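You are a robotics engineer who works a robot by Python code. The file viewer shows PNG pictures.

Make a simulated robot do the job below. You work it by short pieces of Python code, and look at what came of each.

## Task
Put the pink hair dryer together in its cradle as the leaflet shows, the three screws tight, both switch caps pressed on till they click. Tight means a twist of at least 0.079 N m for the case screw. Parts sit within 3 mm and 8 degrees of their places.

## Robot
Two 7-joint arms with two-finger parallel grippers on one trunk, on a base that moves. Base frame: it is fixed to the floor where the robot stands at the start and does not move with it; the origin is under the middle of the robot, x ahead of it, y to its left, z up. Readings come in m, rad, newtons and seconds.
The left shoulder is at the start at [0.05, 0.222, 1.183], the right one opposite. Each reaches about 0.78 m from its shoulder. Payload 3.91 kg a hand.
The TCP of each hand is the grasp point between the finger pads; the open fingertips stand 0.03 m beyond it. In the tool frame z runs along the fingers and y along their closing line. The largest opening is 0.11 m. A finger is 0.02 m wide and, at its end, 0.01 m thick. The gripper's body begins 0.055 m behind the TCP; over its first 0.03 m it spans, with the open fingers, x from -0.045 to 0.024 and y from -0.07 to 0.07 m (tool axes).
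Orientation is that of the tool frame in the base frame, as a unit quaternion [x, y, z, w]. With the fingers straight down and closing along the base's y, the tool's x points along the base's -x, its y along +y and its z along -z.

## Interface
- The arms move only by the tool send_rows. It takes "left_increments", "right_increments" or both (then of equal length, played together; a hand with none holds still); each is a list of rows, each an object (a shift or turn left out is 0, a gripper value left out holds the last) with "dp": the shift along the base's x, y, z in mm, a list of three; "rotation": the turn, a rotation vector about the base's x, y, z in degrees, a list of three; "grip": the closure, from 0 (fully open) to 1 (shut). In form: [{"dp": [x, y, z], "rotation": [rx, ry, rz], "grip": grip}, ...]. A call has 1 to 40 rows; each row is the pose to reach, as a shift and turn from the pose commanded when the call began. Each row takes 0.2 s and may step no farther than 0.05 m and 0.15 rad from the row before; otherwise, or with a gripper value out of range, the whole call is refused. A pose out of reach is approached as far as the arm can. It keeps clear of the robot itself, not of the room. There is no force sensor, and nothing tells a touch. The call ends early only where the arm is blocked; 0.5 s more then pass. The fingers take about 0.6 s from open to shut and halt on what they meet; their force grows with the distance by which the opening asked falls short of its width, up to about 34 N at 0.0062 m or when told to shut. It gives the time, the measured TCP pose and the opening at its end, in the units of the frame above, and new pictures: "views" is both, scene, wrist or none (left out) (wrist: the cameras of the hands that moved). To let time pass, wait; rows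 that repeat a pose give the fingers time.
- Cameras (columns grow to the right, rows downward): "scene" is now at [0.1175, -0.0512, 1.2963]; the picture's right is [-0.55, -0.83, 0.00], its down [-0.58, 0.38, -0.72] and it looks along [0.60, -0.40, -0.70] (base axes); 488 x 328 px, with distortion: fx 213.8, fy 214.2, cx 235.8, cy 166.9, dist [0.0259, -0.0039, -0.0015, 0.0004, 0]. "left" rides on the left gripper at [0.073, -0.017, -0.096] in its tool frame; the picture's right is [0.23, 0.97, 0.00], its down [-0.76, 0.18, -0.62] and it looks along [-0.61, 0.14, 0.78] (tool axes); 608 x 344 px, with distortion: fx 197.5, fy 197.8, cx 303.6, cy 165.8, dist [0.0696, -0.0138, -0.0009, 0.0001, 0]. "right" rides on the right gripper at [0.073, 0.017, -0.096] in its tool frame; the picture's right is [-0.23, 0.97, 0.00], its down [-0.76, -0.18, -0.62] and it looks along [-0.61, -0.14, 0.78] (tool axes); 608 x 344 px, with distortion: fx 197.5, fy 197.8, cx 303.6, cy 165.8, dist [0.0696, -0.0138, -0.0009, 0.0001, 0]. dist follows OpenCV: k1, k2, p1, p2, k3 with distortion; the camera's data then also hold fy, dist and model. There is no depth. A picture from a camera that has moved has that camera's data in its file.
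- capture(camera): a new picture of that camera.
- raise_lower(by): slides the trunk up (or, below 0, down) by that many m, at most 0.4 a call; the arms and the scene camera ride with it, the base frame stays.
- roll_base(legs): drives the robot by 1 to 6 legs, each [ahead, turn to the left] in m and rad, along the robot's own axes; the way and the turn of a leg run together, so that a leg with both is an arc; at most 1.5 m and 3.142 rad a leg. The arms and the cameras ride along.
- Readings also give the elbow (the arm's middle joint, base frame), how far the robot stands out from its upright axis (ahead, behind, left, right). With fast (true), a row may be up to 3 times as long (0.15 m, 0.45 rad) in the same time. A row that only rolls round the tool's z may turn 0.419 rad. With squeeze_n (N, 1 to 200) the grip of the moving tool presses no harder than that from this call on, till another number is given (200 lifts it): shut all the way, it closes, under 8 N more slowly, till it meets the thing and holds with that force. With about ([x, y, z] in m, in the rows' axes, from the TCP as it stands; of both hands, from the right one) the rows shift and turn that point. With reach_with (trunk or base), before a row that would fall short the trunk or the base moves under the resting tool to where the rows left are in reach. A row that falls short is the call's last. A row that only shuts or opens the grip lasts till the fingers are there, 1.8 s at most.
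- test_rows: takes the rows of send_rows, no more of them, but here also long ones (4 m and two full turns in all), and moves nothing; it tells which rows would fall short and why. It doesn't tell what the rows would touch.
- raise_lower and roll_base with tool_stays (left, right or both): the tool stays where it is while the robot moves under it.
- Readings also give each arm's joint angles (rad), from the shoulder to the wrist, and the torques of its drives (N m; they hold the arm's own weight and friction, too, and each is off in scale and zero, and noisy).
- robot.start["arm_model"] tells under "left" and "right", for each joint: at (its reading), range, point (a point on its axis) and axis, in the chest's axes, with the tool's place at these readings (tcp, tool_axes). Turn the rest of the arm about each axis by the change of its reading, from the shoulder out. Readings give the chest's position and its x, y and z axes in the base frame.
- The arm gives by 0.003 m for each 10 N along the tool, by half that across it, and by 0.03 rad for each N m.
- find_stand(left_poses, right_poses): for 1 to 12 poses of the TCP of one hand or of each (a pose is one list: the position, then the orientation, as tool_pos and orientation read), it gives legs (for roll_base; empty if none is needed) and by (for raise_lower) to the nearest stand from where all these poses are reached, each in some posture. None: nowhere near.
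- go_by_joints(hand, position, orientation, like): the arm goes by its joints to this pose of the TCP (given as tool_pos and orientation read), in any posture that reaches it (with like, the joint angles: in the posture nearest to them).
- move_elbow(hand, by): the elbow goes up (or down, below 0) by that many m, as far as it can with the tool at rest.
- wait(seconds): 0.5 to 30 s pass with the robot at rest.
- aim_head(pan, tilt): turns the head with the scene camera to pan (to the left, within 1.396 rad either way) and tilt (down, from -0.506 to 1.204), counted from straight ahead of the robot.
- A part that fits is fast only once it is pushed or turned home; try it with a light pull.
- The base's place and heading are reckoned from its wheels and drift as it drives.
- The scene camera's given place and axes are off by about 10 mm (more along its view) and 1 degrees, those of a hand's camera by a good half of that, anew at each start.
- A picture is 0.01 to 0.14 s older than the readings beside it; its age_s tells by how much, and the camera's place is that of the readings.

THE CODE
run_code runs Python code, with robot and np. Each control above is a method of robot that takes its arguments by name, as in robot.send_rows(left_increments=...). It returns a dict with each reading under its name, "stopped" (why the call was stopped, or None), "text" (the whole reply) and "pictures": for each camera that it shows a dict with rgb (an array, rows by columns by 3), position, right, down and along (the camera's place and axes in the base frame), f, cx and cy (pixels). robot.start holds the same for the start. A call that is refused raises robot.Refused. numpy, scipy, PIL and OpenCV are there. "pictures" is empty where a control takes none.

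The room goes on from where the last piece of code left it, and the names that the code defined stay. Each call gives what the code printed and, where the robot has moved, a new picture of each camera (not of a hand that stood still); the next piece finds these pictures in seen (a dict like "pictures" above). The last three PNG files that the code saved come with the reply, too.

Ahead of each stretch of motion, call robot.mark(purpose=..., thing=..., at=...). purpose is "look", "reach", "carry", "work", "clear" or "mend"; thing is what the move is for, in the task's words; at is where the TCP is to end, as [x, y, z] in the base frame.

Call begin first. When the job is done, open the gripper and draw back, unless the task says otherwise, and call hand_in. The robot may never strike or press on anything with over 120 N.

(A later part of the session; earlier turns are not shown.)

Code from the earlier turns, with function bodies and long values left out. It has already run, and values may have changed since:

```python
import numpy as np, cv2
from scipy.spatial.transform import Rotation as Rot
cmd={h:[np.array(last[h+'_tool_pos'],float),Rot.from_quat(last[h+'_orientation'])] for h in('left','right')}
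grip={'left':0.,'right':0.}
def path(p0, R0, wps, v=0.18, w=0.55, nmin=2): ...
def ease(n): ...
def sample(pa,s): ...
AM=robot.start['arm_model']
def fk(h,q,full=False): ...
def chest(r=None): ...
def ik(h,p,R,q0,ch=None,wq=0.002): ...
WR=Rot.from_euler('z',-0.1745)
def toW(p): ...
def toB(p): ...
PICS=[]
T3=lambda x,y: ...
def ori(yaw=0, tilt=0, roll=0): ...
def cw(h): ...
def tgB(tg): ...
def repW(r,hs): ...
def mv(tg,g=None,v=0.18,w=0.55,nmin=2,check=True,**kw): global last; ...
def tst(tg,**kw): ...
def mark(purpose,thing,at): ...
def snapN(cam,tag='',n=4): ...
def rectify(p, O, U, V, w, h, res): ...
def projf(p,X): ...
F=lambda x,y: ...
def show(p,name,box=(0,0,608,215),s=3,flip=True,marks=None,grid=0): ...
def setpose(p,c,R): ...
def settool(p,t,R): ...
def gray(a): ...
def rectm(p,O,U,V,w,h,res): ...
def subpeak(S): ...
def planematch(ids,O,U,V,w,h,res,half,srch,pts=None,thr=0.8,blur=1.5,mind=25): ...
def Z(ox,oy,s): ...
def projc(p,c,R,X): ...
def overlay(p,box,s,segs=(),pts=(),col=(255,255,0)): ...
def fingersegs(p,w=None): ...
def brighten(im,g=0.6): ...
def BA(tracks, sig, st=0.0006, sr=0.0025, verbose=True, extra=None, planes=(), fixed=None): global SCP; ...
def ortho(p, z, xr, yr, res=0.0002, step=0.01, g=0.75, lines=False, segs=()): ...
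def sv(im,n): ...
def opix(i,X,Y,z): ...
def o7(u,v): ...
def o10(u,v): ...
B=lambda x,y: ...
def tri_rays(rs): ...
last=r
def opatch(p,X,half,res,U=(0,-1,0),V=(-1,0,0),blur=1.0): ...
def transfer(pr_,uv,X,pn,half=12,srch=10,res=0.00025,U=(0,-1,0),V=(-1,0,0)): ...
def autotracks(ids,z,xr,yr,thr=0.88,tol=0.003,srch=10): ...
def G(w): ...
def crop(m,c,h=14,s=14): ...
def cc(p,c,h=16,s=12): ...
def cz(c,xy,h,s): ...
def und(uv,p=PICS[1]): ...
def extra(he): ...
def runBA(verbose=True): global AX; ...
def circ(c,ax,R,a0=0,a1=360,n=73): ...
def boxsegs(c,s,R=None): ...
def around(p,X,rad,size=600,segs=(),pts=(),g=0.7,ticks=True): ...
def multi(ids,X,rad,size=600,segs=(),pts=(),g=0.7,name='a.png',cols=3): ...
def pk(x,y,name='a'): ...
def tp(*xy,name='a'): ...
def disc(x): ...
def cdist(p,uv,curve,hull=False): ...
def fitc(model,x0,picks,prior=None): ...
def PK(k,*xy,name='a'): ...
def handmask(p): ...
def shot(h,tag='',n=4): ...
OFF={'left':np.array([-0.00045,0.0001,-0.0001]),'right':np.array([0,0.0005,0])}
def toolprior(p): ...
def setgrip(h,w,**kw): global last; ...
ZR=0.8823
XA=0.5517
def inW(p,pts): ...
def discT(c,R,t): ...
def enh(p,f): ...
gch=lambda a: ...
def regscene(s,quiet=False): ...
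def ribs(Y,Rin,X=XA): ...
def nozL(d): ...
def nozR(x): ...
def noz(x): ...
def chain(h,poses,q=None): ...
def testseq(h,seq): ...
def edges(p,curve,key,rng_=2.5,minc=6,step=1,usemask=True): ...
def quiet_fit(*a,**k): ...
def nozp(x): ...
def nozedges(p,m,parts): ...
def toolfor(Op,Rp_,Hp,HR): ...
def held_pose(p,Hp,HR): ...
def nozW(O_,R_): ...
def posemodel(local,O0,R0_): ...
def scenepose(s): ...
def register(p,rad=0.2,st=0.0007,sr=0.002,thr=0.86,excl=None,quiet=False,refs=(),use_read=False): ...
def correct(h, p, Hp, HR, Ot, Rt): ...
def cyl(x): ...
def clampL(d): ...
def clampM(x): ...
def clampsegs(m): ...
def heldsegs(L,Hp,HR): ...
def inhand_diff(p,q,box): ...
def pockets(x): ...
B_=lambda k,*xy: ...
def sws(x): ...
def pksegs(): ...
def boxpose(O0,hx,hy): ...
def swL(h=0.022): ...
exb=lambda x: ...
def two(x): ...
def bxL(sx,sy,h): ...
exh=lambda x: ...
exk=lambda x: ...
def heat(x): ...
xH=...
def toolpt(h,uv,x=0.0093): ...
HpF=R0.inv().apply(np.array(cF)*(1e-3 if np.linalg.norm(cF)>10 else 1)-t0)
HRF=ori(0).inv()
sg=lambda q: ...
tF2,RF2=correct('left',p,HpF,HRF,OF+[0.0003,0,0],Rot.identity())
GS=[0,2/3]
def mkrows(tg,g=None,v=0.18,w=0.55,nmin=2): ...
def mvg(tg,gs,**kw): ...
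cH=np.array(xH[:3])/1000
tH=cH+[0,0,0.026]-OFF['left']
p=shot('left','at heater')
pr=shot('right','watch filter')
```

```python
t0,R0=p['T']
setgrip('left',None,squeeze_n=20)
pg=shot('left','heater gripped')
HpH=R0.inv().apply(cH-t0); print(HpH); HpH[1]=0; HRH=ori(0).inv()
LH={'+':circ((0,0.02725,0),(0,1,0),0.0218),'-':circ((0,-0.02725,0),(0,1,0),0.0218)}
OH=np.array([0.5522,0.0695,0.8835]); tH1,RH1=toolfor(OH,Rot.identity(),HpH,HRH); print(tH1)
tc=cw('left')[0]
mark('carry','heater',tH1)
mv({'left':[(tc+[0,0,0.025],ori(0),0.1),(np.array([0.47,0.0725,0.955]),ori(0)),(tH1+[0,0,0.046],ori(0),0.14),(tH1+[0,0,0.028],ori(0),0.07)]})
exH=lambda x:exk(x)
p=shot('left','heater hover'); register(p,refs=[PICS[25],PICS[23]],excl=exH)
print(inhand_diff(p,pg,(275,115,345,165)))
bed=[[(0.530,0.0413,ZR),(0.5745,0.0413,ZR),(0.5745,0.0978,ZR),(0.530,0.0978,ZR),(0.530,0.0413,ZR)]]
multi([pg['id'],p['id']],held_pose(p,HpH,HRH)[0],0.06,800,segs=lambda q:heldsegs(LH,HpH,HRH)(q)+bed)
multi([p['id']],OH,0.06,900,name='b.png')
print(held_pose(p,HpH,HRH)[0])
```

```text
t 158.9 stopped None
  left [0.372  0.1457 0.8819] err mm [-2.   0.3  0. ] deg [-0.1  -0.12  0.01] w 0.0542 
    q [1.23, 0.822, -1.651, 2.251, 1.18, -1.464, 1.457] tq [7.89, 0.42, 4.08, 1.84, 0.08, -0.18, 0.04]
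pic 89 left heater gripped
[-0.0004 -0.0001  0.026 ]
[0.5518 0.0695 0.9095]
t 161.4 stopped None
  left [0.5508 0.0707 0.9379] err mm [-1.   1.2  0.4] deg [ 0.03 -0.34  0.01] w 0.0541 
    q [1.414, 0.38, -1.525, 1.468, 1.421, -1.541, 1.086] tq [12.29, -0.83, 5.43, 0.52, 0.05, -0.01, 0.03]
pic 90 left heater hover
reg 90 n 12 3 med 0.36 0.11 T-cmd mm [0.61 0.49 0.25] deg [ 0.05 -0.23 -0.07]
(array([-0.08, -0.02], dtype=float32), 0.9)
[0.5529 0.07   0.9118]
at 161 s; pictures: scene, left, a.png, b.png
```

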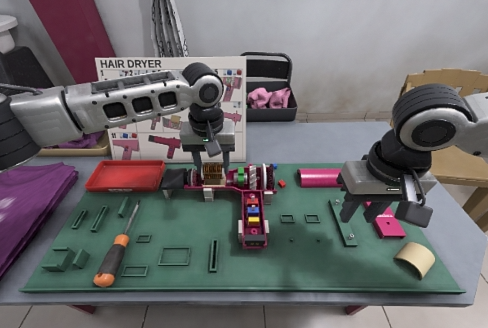

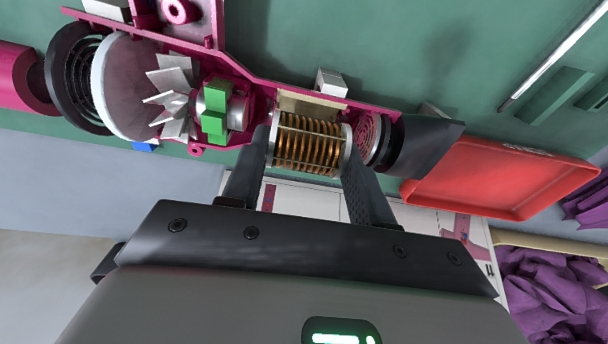

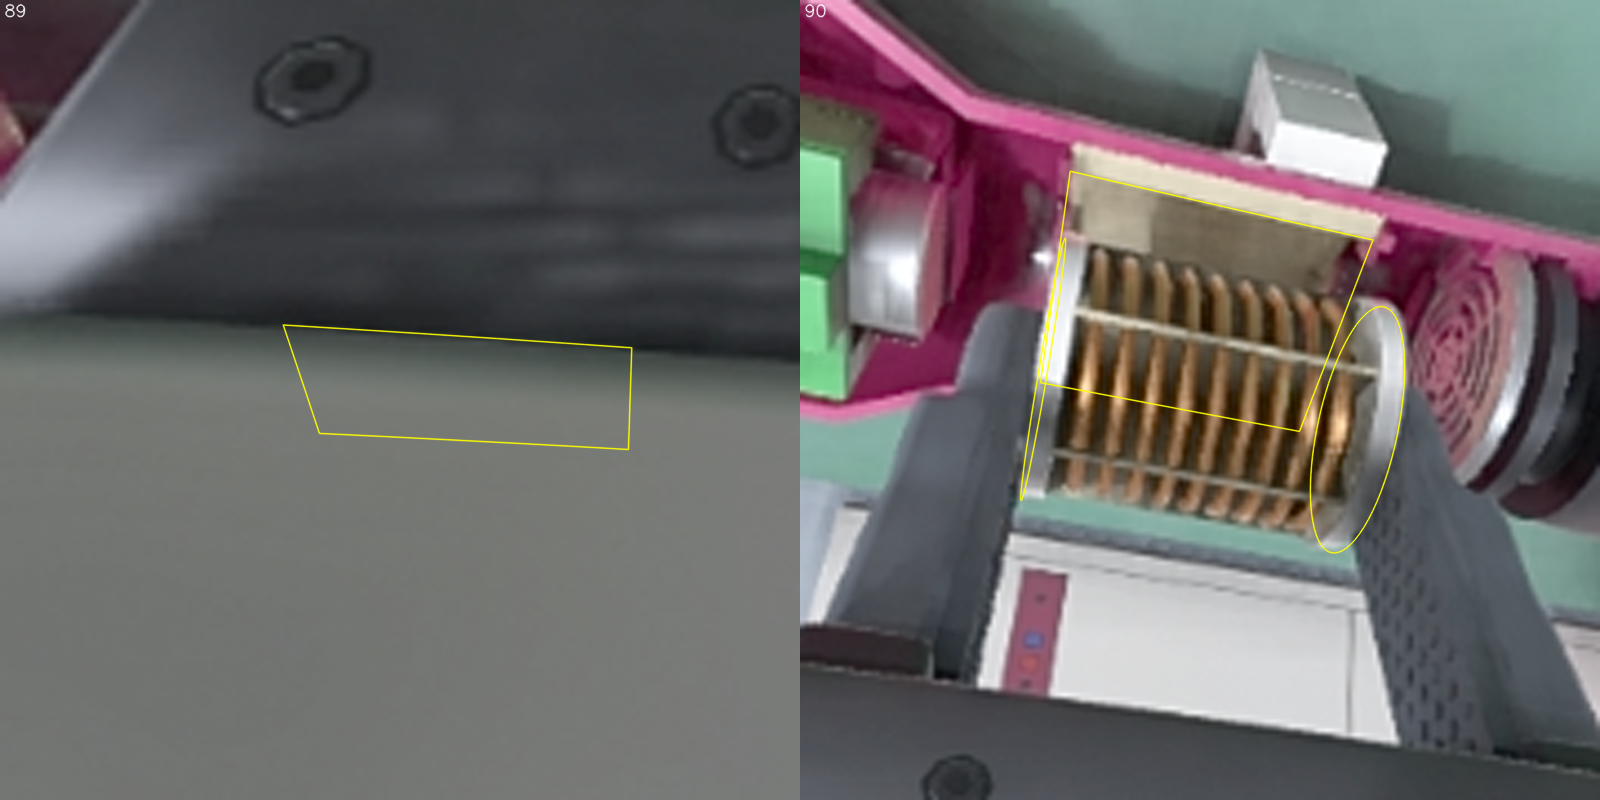

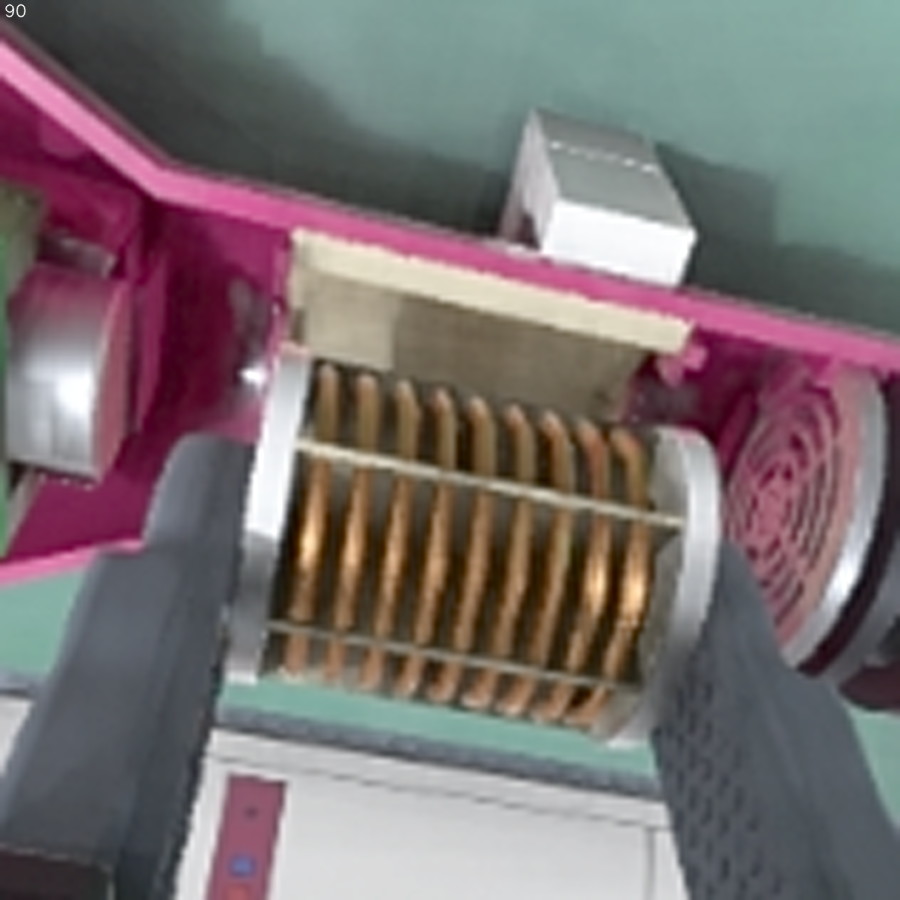

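```python
tH2,RH2=correct('left',p,HpH,HRH,OH+[0.0002,0.0001,0],Rot.identity()); print(tH2)
mv({'left':[(tH2+[0,0,0.02],RH2,0.04),(tH2+[0,0,0.008],RH2,0.025)]})
p=shot('left','heater entering'); register(p,st=0.001,refs=[PICS[90]],excl=exH)
print(inhand_diff(p,PICS[90],(275,118,345,165)))
multi([p['id']],OH,0.06,900,segs=lambda q:heldsegs(LH,HpH,HRH)(q)+bed)
multi([p['id']],OH,0.06,900,name='b.png')
print(held_pose(p,HpH,HRH)[0])
```

```text
[0.5514 0.0691 0.9093]
t 163.0 stopped None
  left [0.5505 0.0688 0.9166] err mm [-0.8 -0.3 -0.7] deg [-0.04 -0.58 -0.06] w 0.0541 
    q [1.377, 0.375, -1.539, 1.457, 1.389, -1.508, 1.082] tq [12.25, -0.95, 5.41, 0.41, 0.09, -0.01, -0.02]
pic 91 left heater entering
reg 91 n 32 3 med 0.30 0.14 T-cmd mm [-0.08  0.15 -0.49] deg [ 0.1  -0.36 -0.11]
(array([-0.03,  0.15], dtype=float32), 0.92)
[0.5518 0.0693 0.8908]
at 163 s; pictures: scene, left, a.png, b.png
```

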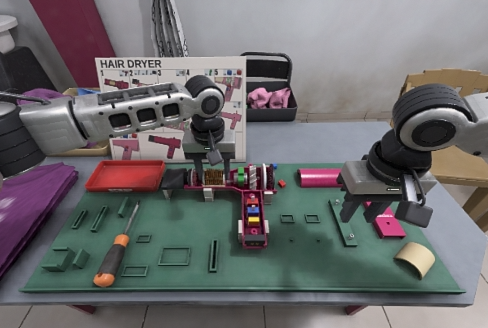

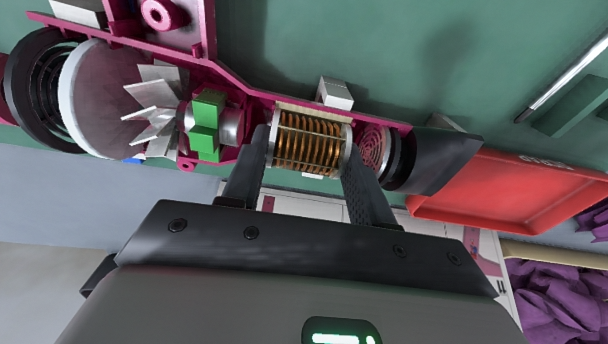

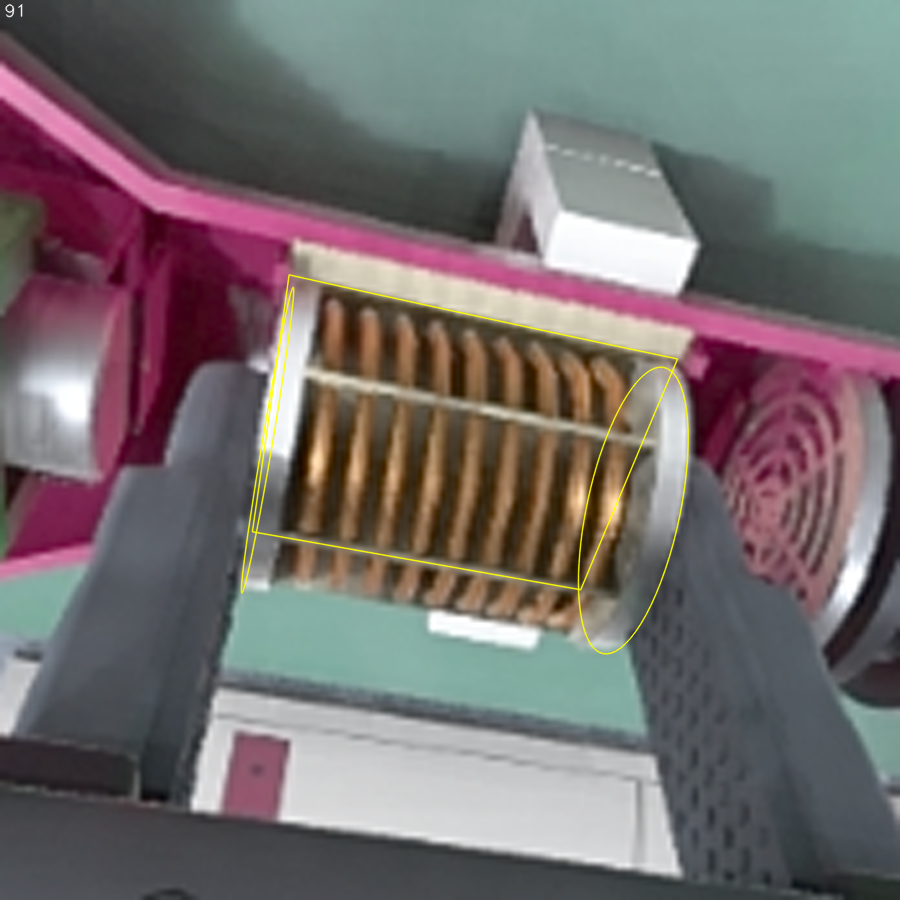

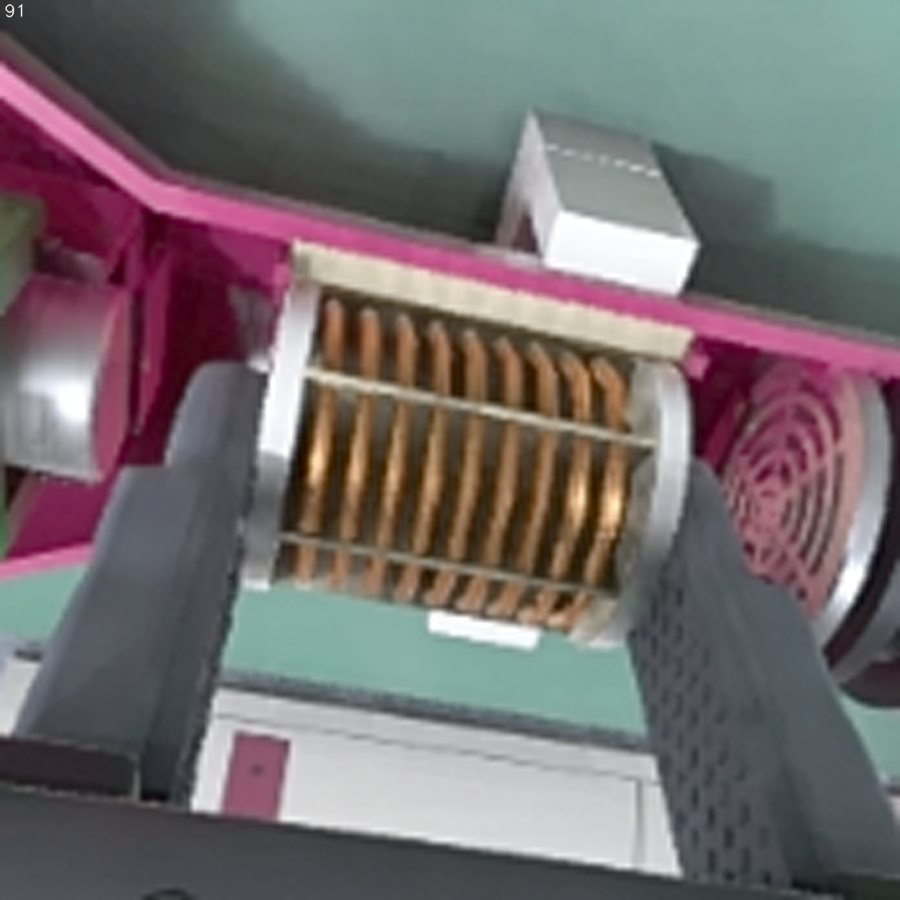

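```python
tH3=tH2+[0.0005,0.0004,0.0]
mv({'left':[(tH3,RH2,0.02)]})
p=shot('left','heater down'); register(p,st=0.001,refs=[PICS[91]],excl=exH)
print(inhand_diff(p,PICS[91],(275,120,345,165)))
multi([p['id']],OH,0.06,900,segs=lambda q:heldsegs(LH,HpH,HRH)(q)+bed)
print(held_pose(p,HpH,HRH)[0])
multi([2,8,18,46,56,58,65,78,79],(0.365,-0.345,0.845),0.05,500,name='b.png')
```

```text
t 164.1 stopped None
  left [0.5514 0.0688 0.909 ] err mm [-0.4 -0.7 -0.3] deg [-0.04 -0.58 -0.06] w 0.0541 
    q [1.365, 0.374, -1.545, 1.45, 1.379, -1.496, 1.079] tq [11.56, 0.09, 4.94, 0.53, 0.09, -0.06, -0.04]
pic 92 left heater down
reg 92 n 44 1 med 0.34 0.43 T-cmd mm [-0.19  0.03  0.58] deg [ 0.13 -0.33 -0.12]
(array([-0.02,  0.22], dtype=float32), 0.91)
[0.5521 0.0696 0.8838]
at 164 s; pictures: scene, left, a.png, b.png
```

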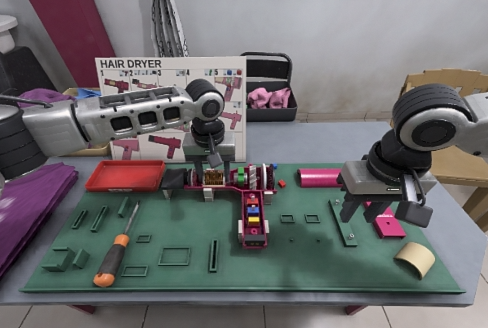

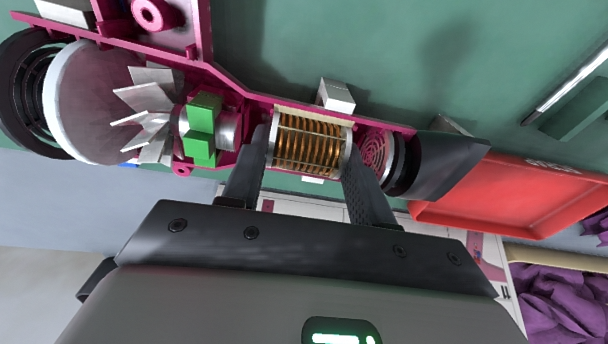

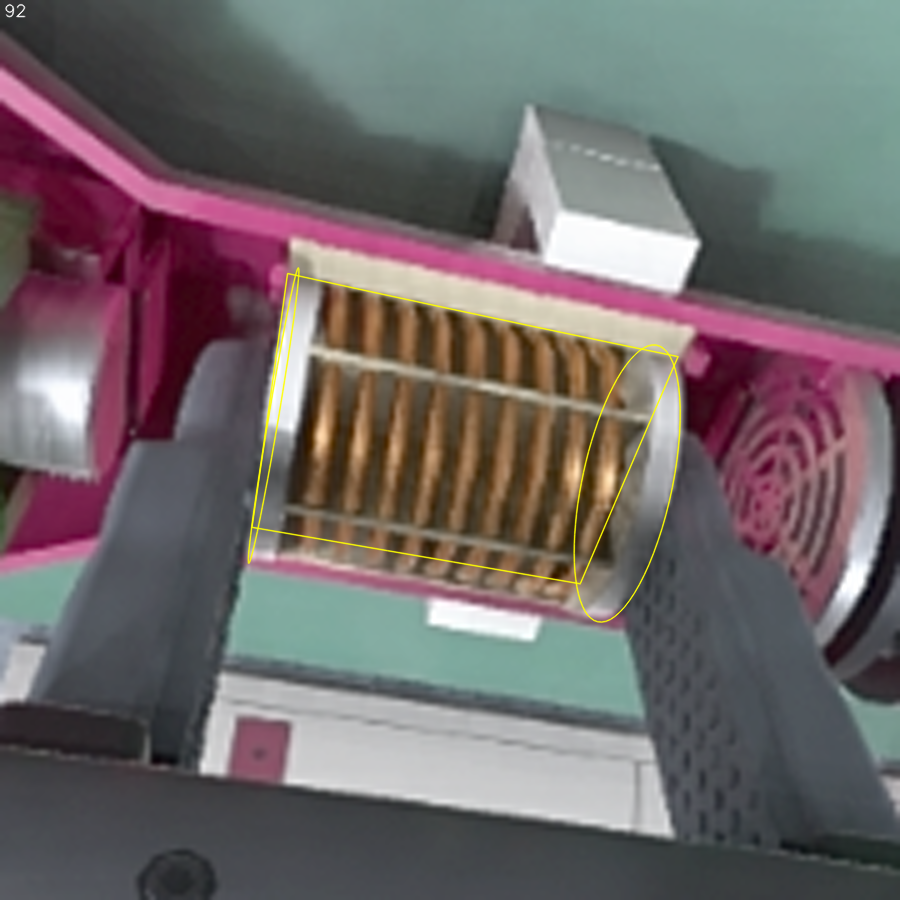

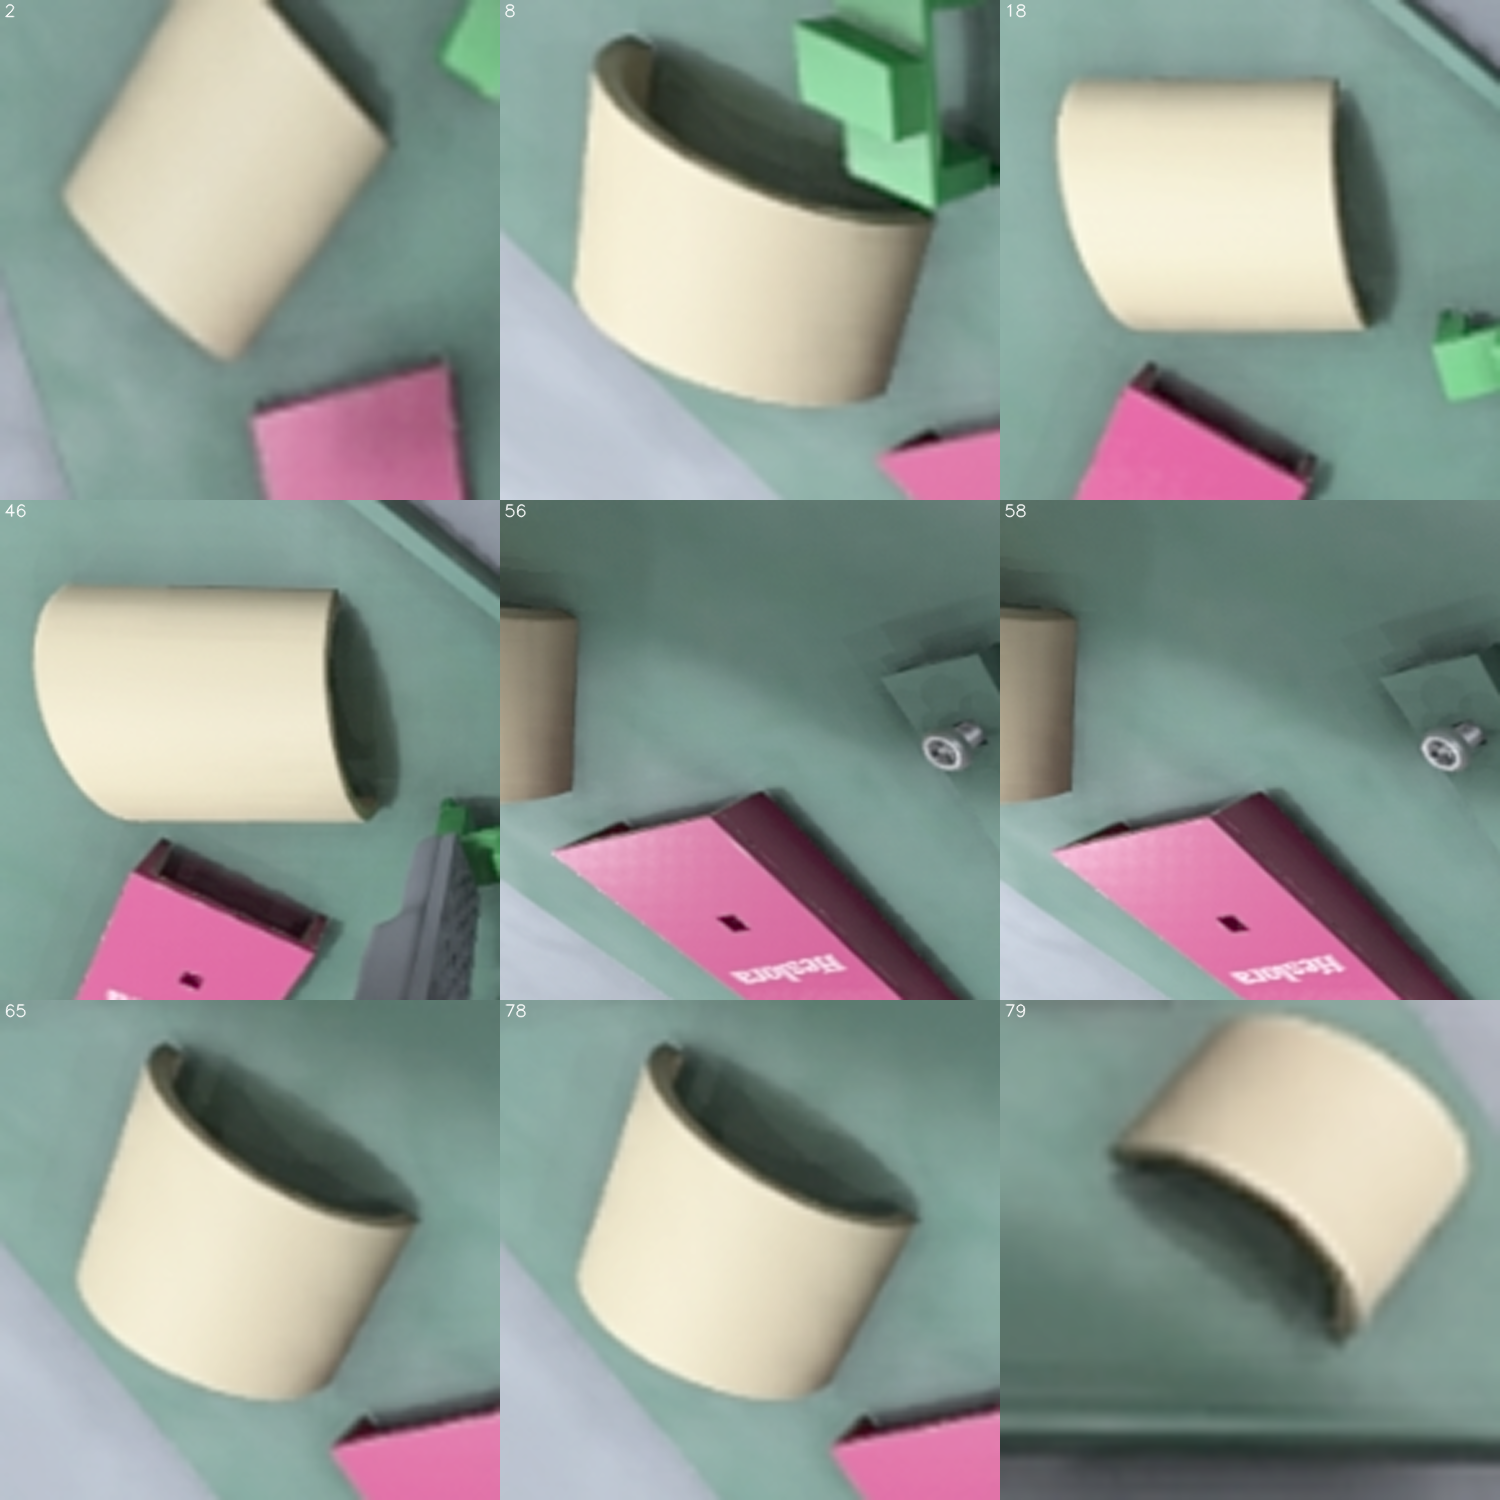

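```python
def mica(x):
    c=np.array(x[:3])/1000; a=np.radians(x[3]); ax=np.array([np.cos(a),np.sin(a),0]); R=x[4]/1000; L=x[5]/1000
    o={'+':circ(c+ax*L/2,ax,R,0,180,61),'-':circ(c-ax*L/2,ax,R,0,180,61)}
    return o
# quick look at circ's half
print(circ((0,0,0),(1,0,0),1,0,180,3))
multi([2,8,18,46,65],(0.362,-0.348,0.845),0.055,600,segs=list(mica([362,-348,833,-50,27.5,56]).values()))
multi([2,8,18,46,65],(0.362,-0.348,0.845),0.055,600,name='b.png')
```

```text
[[ 0. -1.  0.]
 [ 0. -0.  1.]
 [ 0.  1.  0.]]
at 164 s; pictures: a.png, b.png
```

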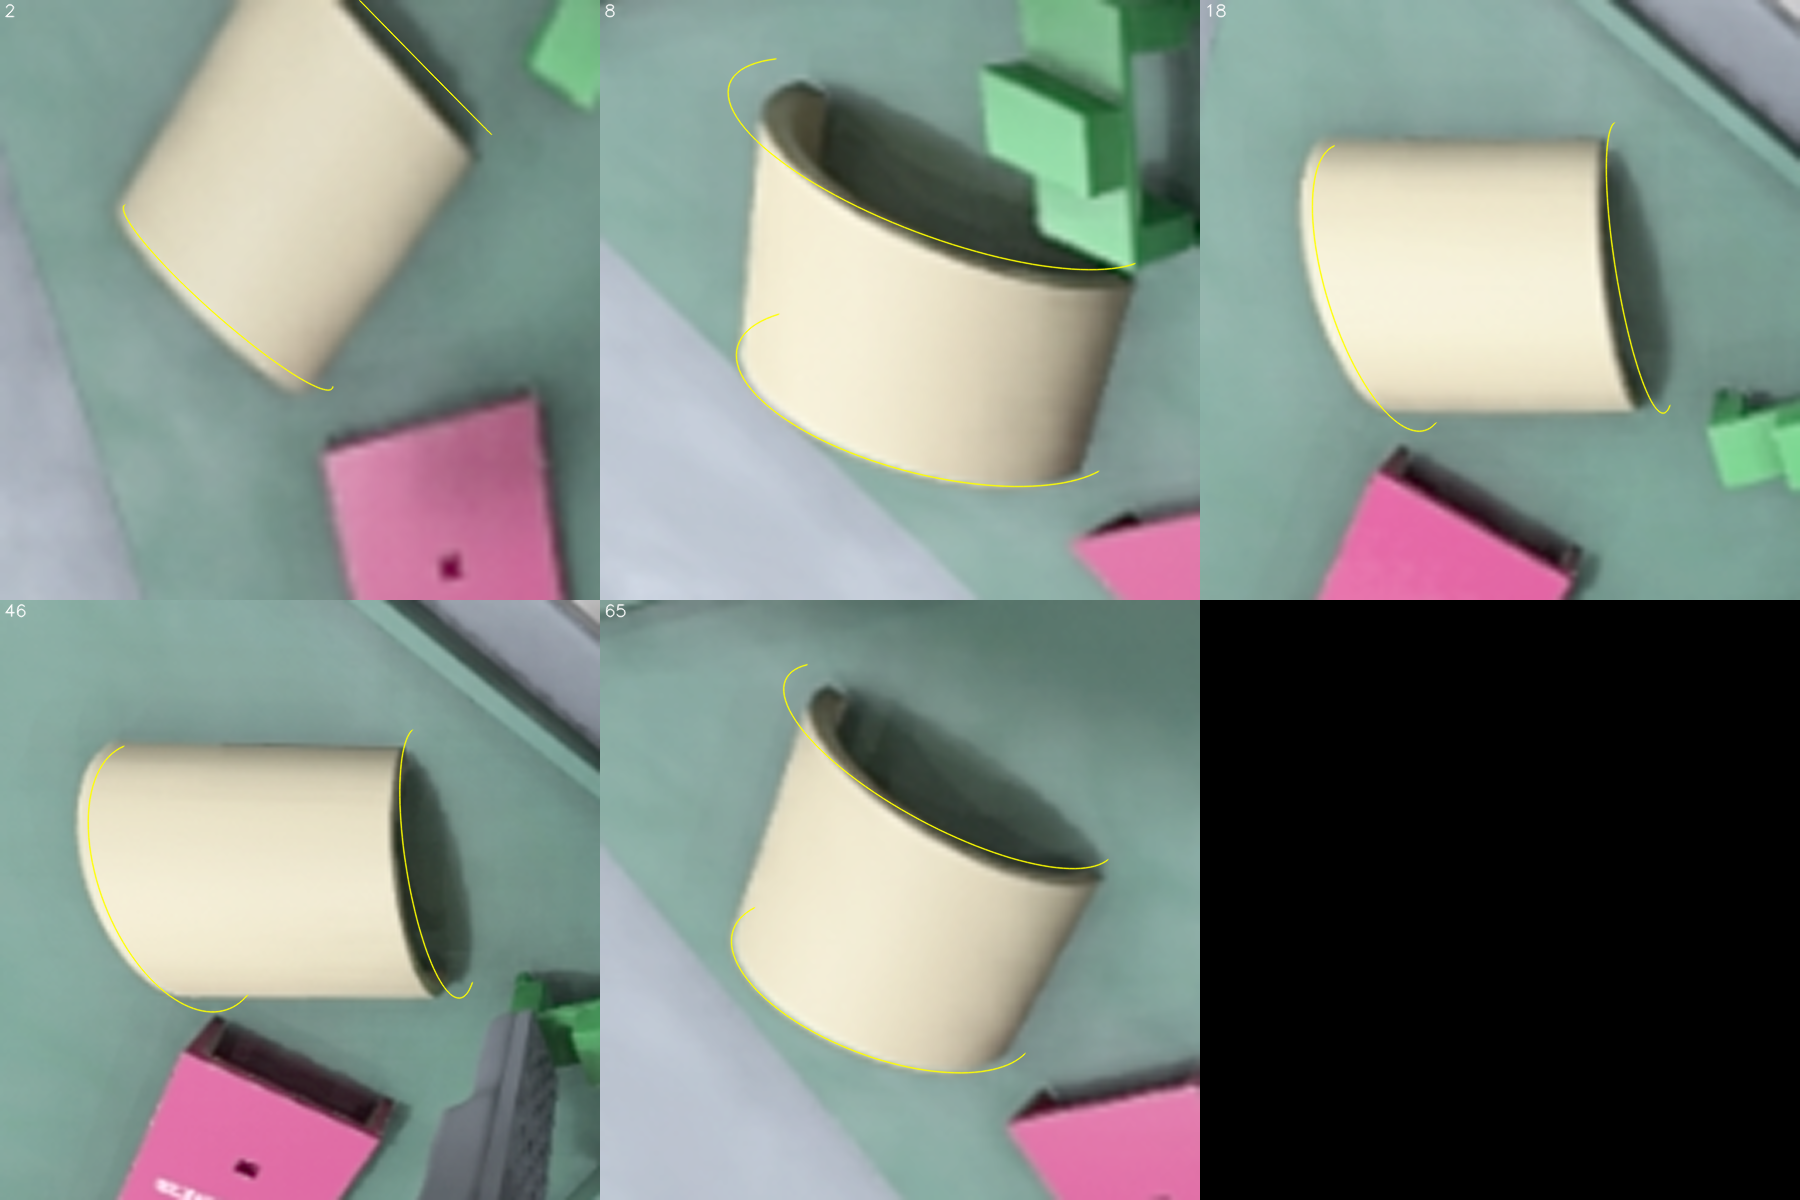

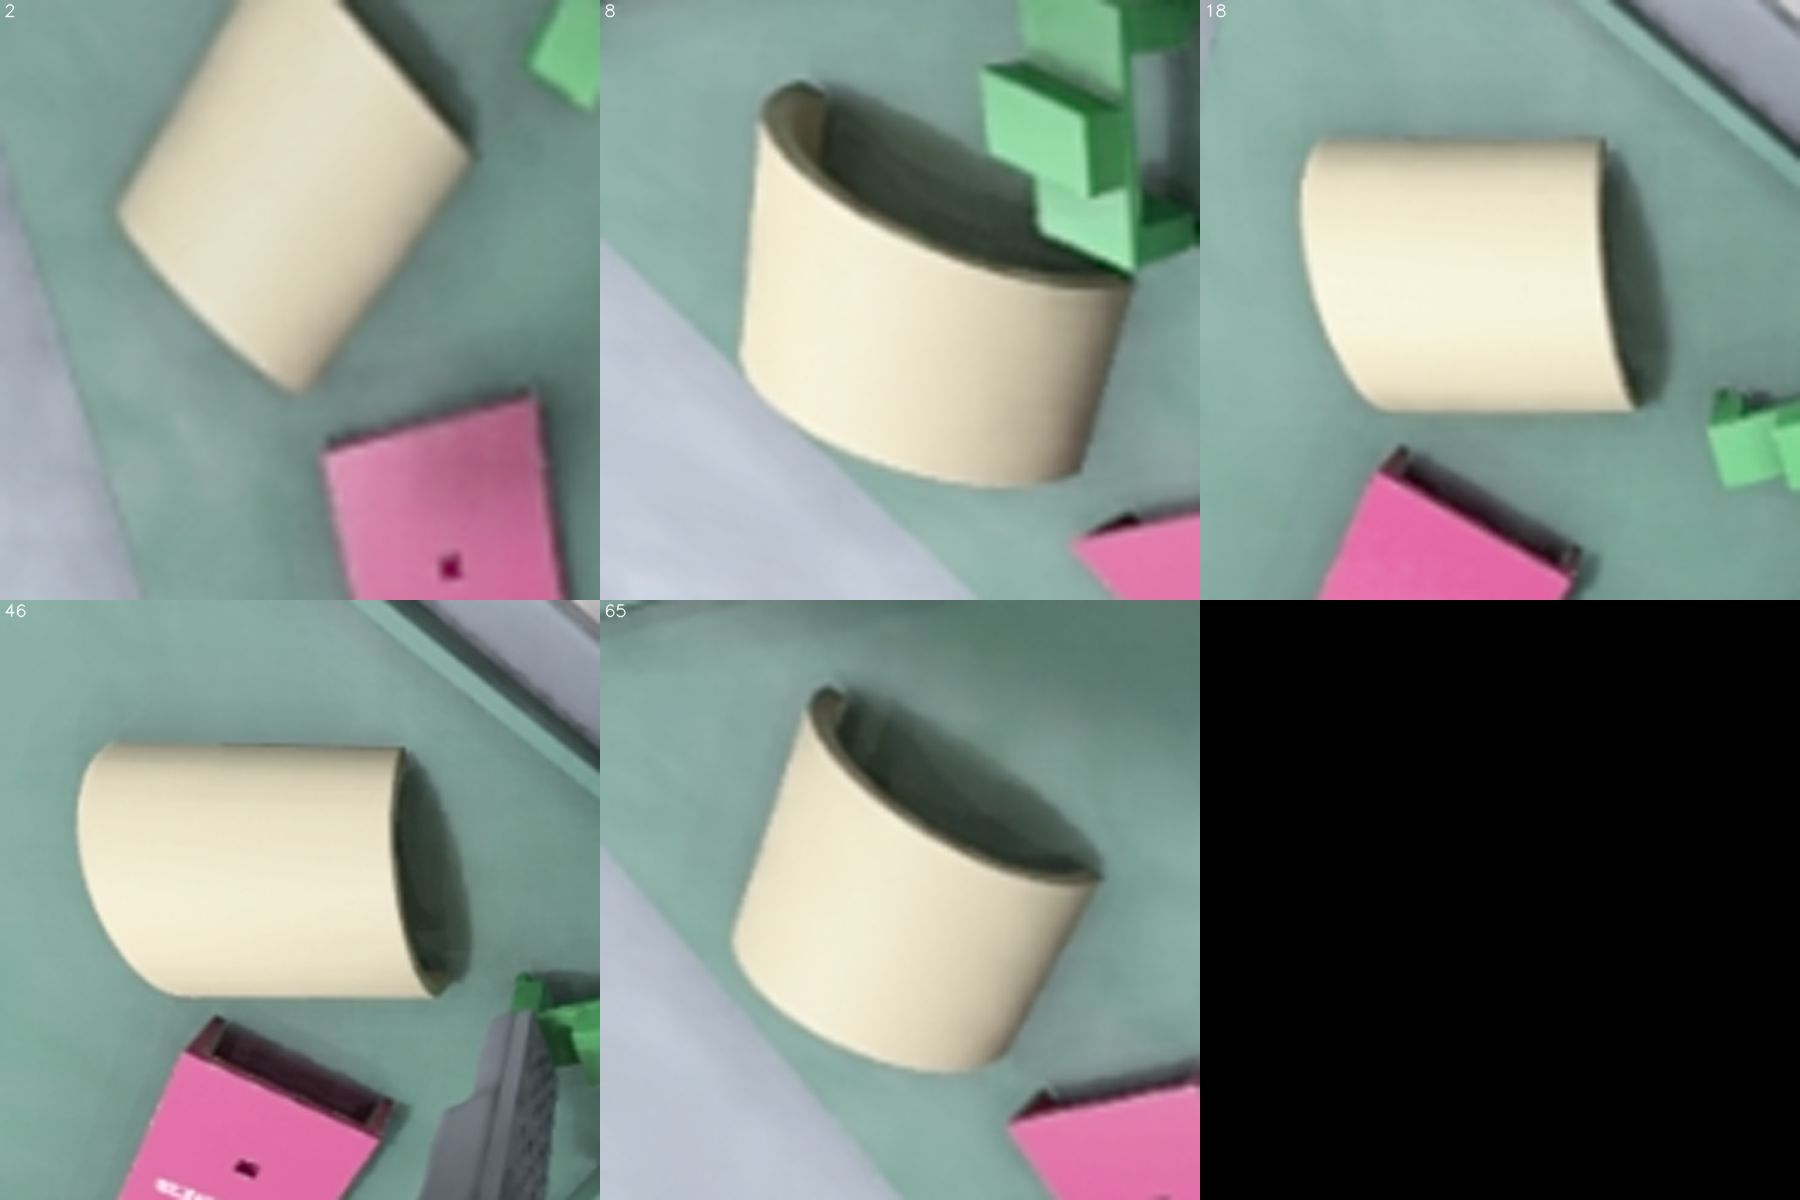

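```python
n='b'
pm=PK('-',(800,175),(900,240),(1000,277),(1100,290),(1599,160),(1598,250),(1610,340),(1632,402),(398,760),(391,840),(402,920),(428,988),(812,720),(870,790),(950,847),(1050,882),name=n)+\
PK('+',(745,372),(800,428),(900,470),(1000,487),(1060,481),(1310,150),(1301,220),(1325,320),(1365,398),(92,755),(78,820),(105,920),(155,985),(738,962),(800,1022),(900,1068),(980,1068),name=n)+\
PK('S',(752,240),(1110,370),(1450,138),(1500,411),(1350,138),(1420,411),(250,745),(300,997),(150,743),(220,997),(770,820),(1055,965),name=n)
xM=fitc(mica,[362,-350,833,-57,27.5,56],pm,[10,10,2,10,2,3])
E=[]
for i in (8,18,46,65):
    m=mica(xM)
    for k in '+-': E+=edges(PICS[i],m[k][10:-10],k,1.5,step=2)
xM2=quiet_fit(mica,xM,E+pm[-12:],[10,10,2,10,2,3])
multi([2,8,18,46,65],(0.362,-0.348,0.845),0.055,600,segs=list(mica(xM2).values()))
```

```text
fit [ 364.16 -351.27  831.26  -53.58   26.01   55.82] sd [0.08 0.11 0.18 0.17 0.09 0.15] 
 res px [ 0.2  0.5  0.4  0.1  0.1  0.3  0.3 -0.2 -0.   0.2 -0.  -0.  -0.9 -1.3 -0.5 -0.6  0.1 -0.1 -0.4 -0.4 -0.5  0.7  0.2 -0.4  0.2  1.1  0.2 -0.4  0.7
 -0.3 -0.9 -0.2 -0.5  0.   0.1 -0.4  0.1 -0.5  0.3  0.7 -1.1  0.6 -1.   0.  -0.2]
fit [ 364.35 -351.31  830.95  -53.55   26.1    56.16] sd [0.06 0.06 0.15 0.1  0.09 0.07]  n 172 med 0.4
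at 164 s; pictures: a.png
```

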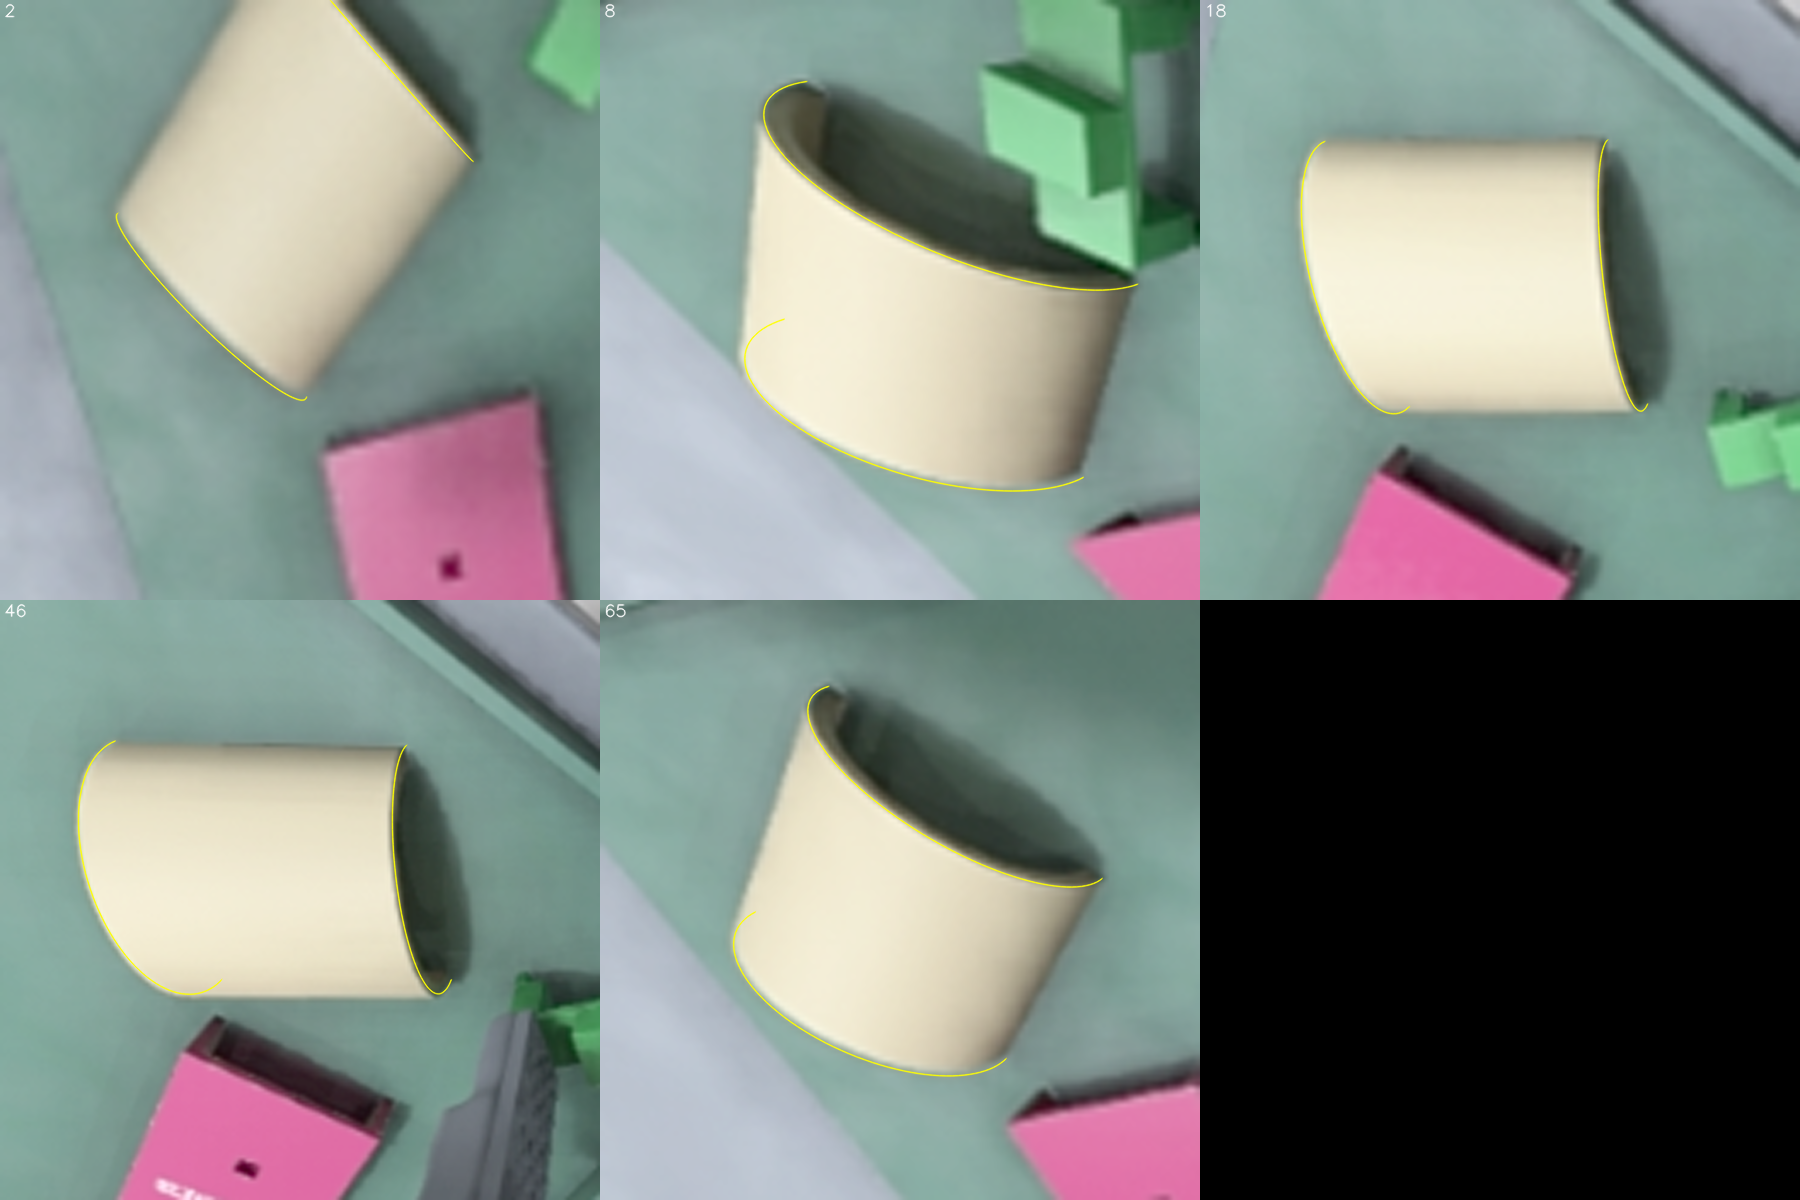

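```python
print(np.round(np.array(AM['left']['range']),2).tolist())
print(last['text'])
for tilt in (85,75,60,45):
    for rollz in (0,):
        R=ori(0,tilt)
        print('tilt',tilt, np.round(R.as_matrix(),2).tolist())
        best=[]
        rng=np.random.default_rng(0); rg=np.array(AM['left']['range'])
        for k in range(12):
            q0=rng.uniform(rg[:,0],rg[:,1]) if k else np.array(last['left_joint angles'])
            q,e=ik('left',toB((0.325,0.2675,0.854)),WR*R,q0,wq=0.0003)
            if e<0.002:
                c,C=chest(); pts=fk('left',q,True)[2]; el=toW(c+C@pts[3])
                print('   ',k,np.round(q,2),'elbow',np.round(el,2),'margin %.2f'%np.min(np.minimum(q-rg[:,0],rg[:,1]-q)))
```

```text
[[-1.15, 2.97], [-0.4, 2.57], [-2.57, 2.57], [0.03, 2.51], [-2.86, 2.86], [-2.01, 2.01], [-3.0, 3.0]]
time_s: 164.1
left_tool_pos: [0.602, -0.3915, 0.909]
left_orientation: [0.087, 0.996, -0.001, 0.003]
left_width: 0.0541
left_joint angles: [1.365, 0.374, -1.545, 1.45, 1.379, -1.496, 1.079]
left_joint torques: [11.56, 0.09, 4.94, 0.53, 0.09, -0.06, -0.04]
left_elbow: [0.4916, -0.1215, 1.1247]
right_tool_pos: [0.408, -0.645, 0.9598]
right_orientation: [0.086, 0.996, -0.001, 0.0]
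right_width: 0.0341
right_joint angles: [1.485, 1.073, -1.6, 2.257, 1.473, -1.517, 1.187]
right_joint torques: [9.4, 0.08, 5.04, 0.17, -0.01, -0.01, 0.04]
right_elbow: [0.2365, -0.8796, 1.1675]
left joints allow a turn about the tool's z of: [4.014, -1.92]
trunk travel left (down, up): [-0.423, 0.059]
robot x, y, heading: [0.1099, -0.3741, -0.176]
stands out: [0.527, 0.293, 0.373, 0.532]
chest position: [0.1144, -0.3747, 1.1819]
chest axes: [[0.9852, -0.1712, 0.0], [0.1712, 0.9852, 0.0], [0.0, 0.0, 1.0]]
head pan, tilt: [-0.002, 0.78]
tilt 85 [[-0.09, 0.0, 1.0], [0.0, 1.0, 0.0], [-1.0, 0.0, -0.09]]
    0 [ 0.87  0.97 -2.54  2.15 -1.21 -1.91  2.28] elbow [0.24 0.46 1.05] margin 0.02
    1 [ 0.87  0.97 -2.55  2.15  1.93  1.91 -0.86] elbow [0.24 0.46 1.05] margin 0.02
    4 [-0.87 -0.38  0.42  2.15 -1.13  0.63  1.09] elbow [-0.08  0.12  0.99] margin 0.02
    10 [-0.95 -0.16  0.26  2.15  2.37 -0.43 -2.32] elbow [-0.11  0.18  0.99] margin 0.21
    11 [-0.36  1.15 -1.09  2.15  1.6   1.31 -0.98] elbow [0.08 0.49 1.05] margin 0.37
tilt 75 [[-0.26, 0.0, 0.97], [0.0, 1.0, 0.0], [-0.97, 0.0, -0.26]]
    0 [ 0.91  1.09 -2.52  2.27 -1.12 -1.72  2.24] elbow [0.22 0.48 1.08] margin 0.04
    1 [ 0.93  1.08 -2.54  2.27  2.03  1.74 -0.9 ] elbow [0.23 0.48 1.08] margin 0.02
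    4 [-0.95 -0.25  0.31  2.27 -1.49  0.4   1.51] elbow [-0.11  0.16  1.  ] margin 0.16
    10 [-0.9  -0.38  0.4   2.27  1.57 -0.55 -1.62] elbow [-0.09  0.12  0.99] margin 0.02
    11 [-0.05  1.26 -1.43  2.27 -1.29 -1.35  2.09] elbow [0.11 0.5  1.07] margin 0.24
tilt 60 [[-0.5, 0.0, 0.87], [0.0, 1.0, 0.0], [-0.87, 0.0, -0.5]]
    0 [ 0.79  1.32 -2.22  2.43 -0.91 -1.37  2.06] elbow [0.17 0.51 1.11] margin 0.08
    1 [ 1.07  1.23 -2.54  2.43  2.26  1.47 -1.  ] elbow [0.21 0.5  1.11] margin 0.02
    4 [-0.91 -0.29  0.33  2.43 -2.35  0.61  2.31] elbow [-0.1   0.15  0.99] margin 0.08
    6 [ 2.43  1.91  2.55  2.43  2.2   1.03 -1.35] elbow [0.06 0.5  1.09] margin 0.02
    10 [-0.87 -0.38  0.39  2.43  0.85 -0.68 -0.95] elbow [-0.08  0.12  0.99] margin 0.02
    11 [ 0.01  1.36 -1.39  2.43 -0.93 -1.22  1.94] elbow [0.12 0.51 1.1 ] margin 0.08
tilt 45 [[-0.71, 0.0, 0.71], [0.0, 1.0, 0.0], [-0.71, 0.0, -0.71]]
at 164 s; pictures: none, as the robot has not moved
```

```python
def shellout(z=ZR):
    return [[(0.522,0.1446,z),(0.5828,0.1446,z),(0.5828,0.025,z),(0.592,0.002,z),(0.592,-0.086,z),(0.511,-0.086,z),(0.511,-0.048,z),(0.374,-0.048,z),(0.374,0,z),(0.511,0,z),(0.522,0.025,z),(0.522,0.1446,z)]]
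def dense(sg,n=8): return [np.concatenate([np.linspace(a,b,n) for a,b in zip(s[:-1],s[1:])]) for s in np.array(sg,dtype=object).tolist()]
def simview(h,t,R,segs,base):
    q=dict(PICS[base]); settool(q,np.array(t),R); q['rgb']=brighten(q['rgb']); return overlay(q,(0,0,608,344),1,segs)
sgs=dense(shellout())+discT((0.5522,0.0695,0.8835),0.026,0.056)
ims=[simview('left',t,R,sgs,45) for t,R in [((0.44,0.27,0.96),ori(0)),((0.44,0.25,0.96),ori(30)),((0.48,0.27,0.97),ori(15,0,-20)),((0.42,0.24,0.95),ori(20,0,-20))]]
sv(np.vstack([np.hstack(ims[:2]),np.hstack(ims[2:])]),'a.png')
multi([2,14,17,19,28,46,51,58,59,65,81,85],(0.52,-0.28,0.85),0.14,450,name='b.png',cols=4)
print(np.round(ori(0,0,-20).as_matrix(),2))
```

```text
[[-1.    0.    0.  ]
 [ 0.    0.94 -0.34]
 [-0.   -0.34 -0.94]]
at 164 s; pictures: a.png, b.png
```

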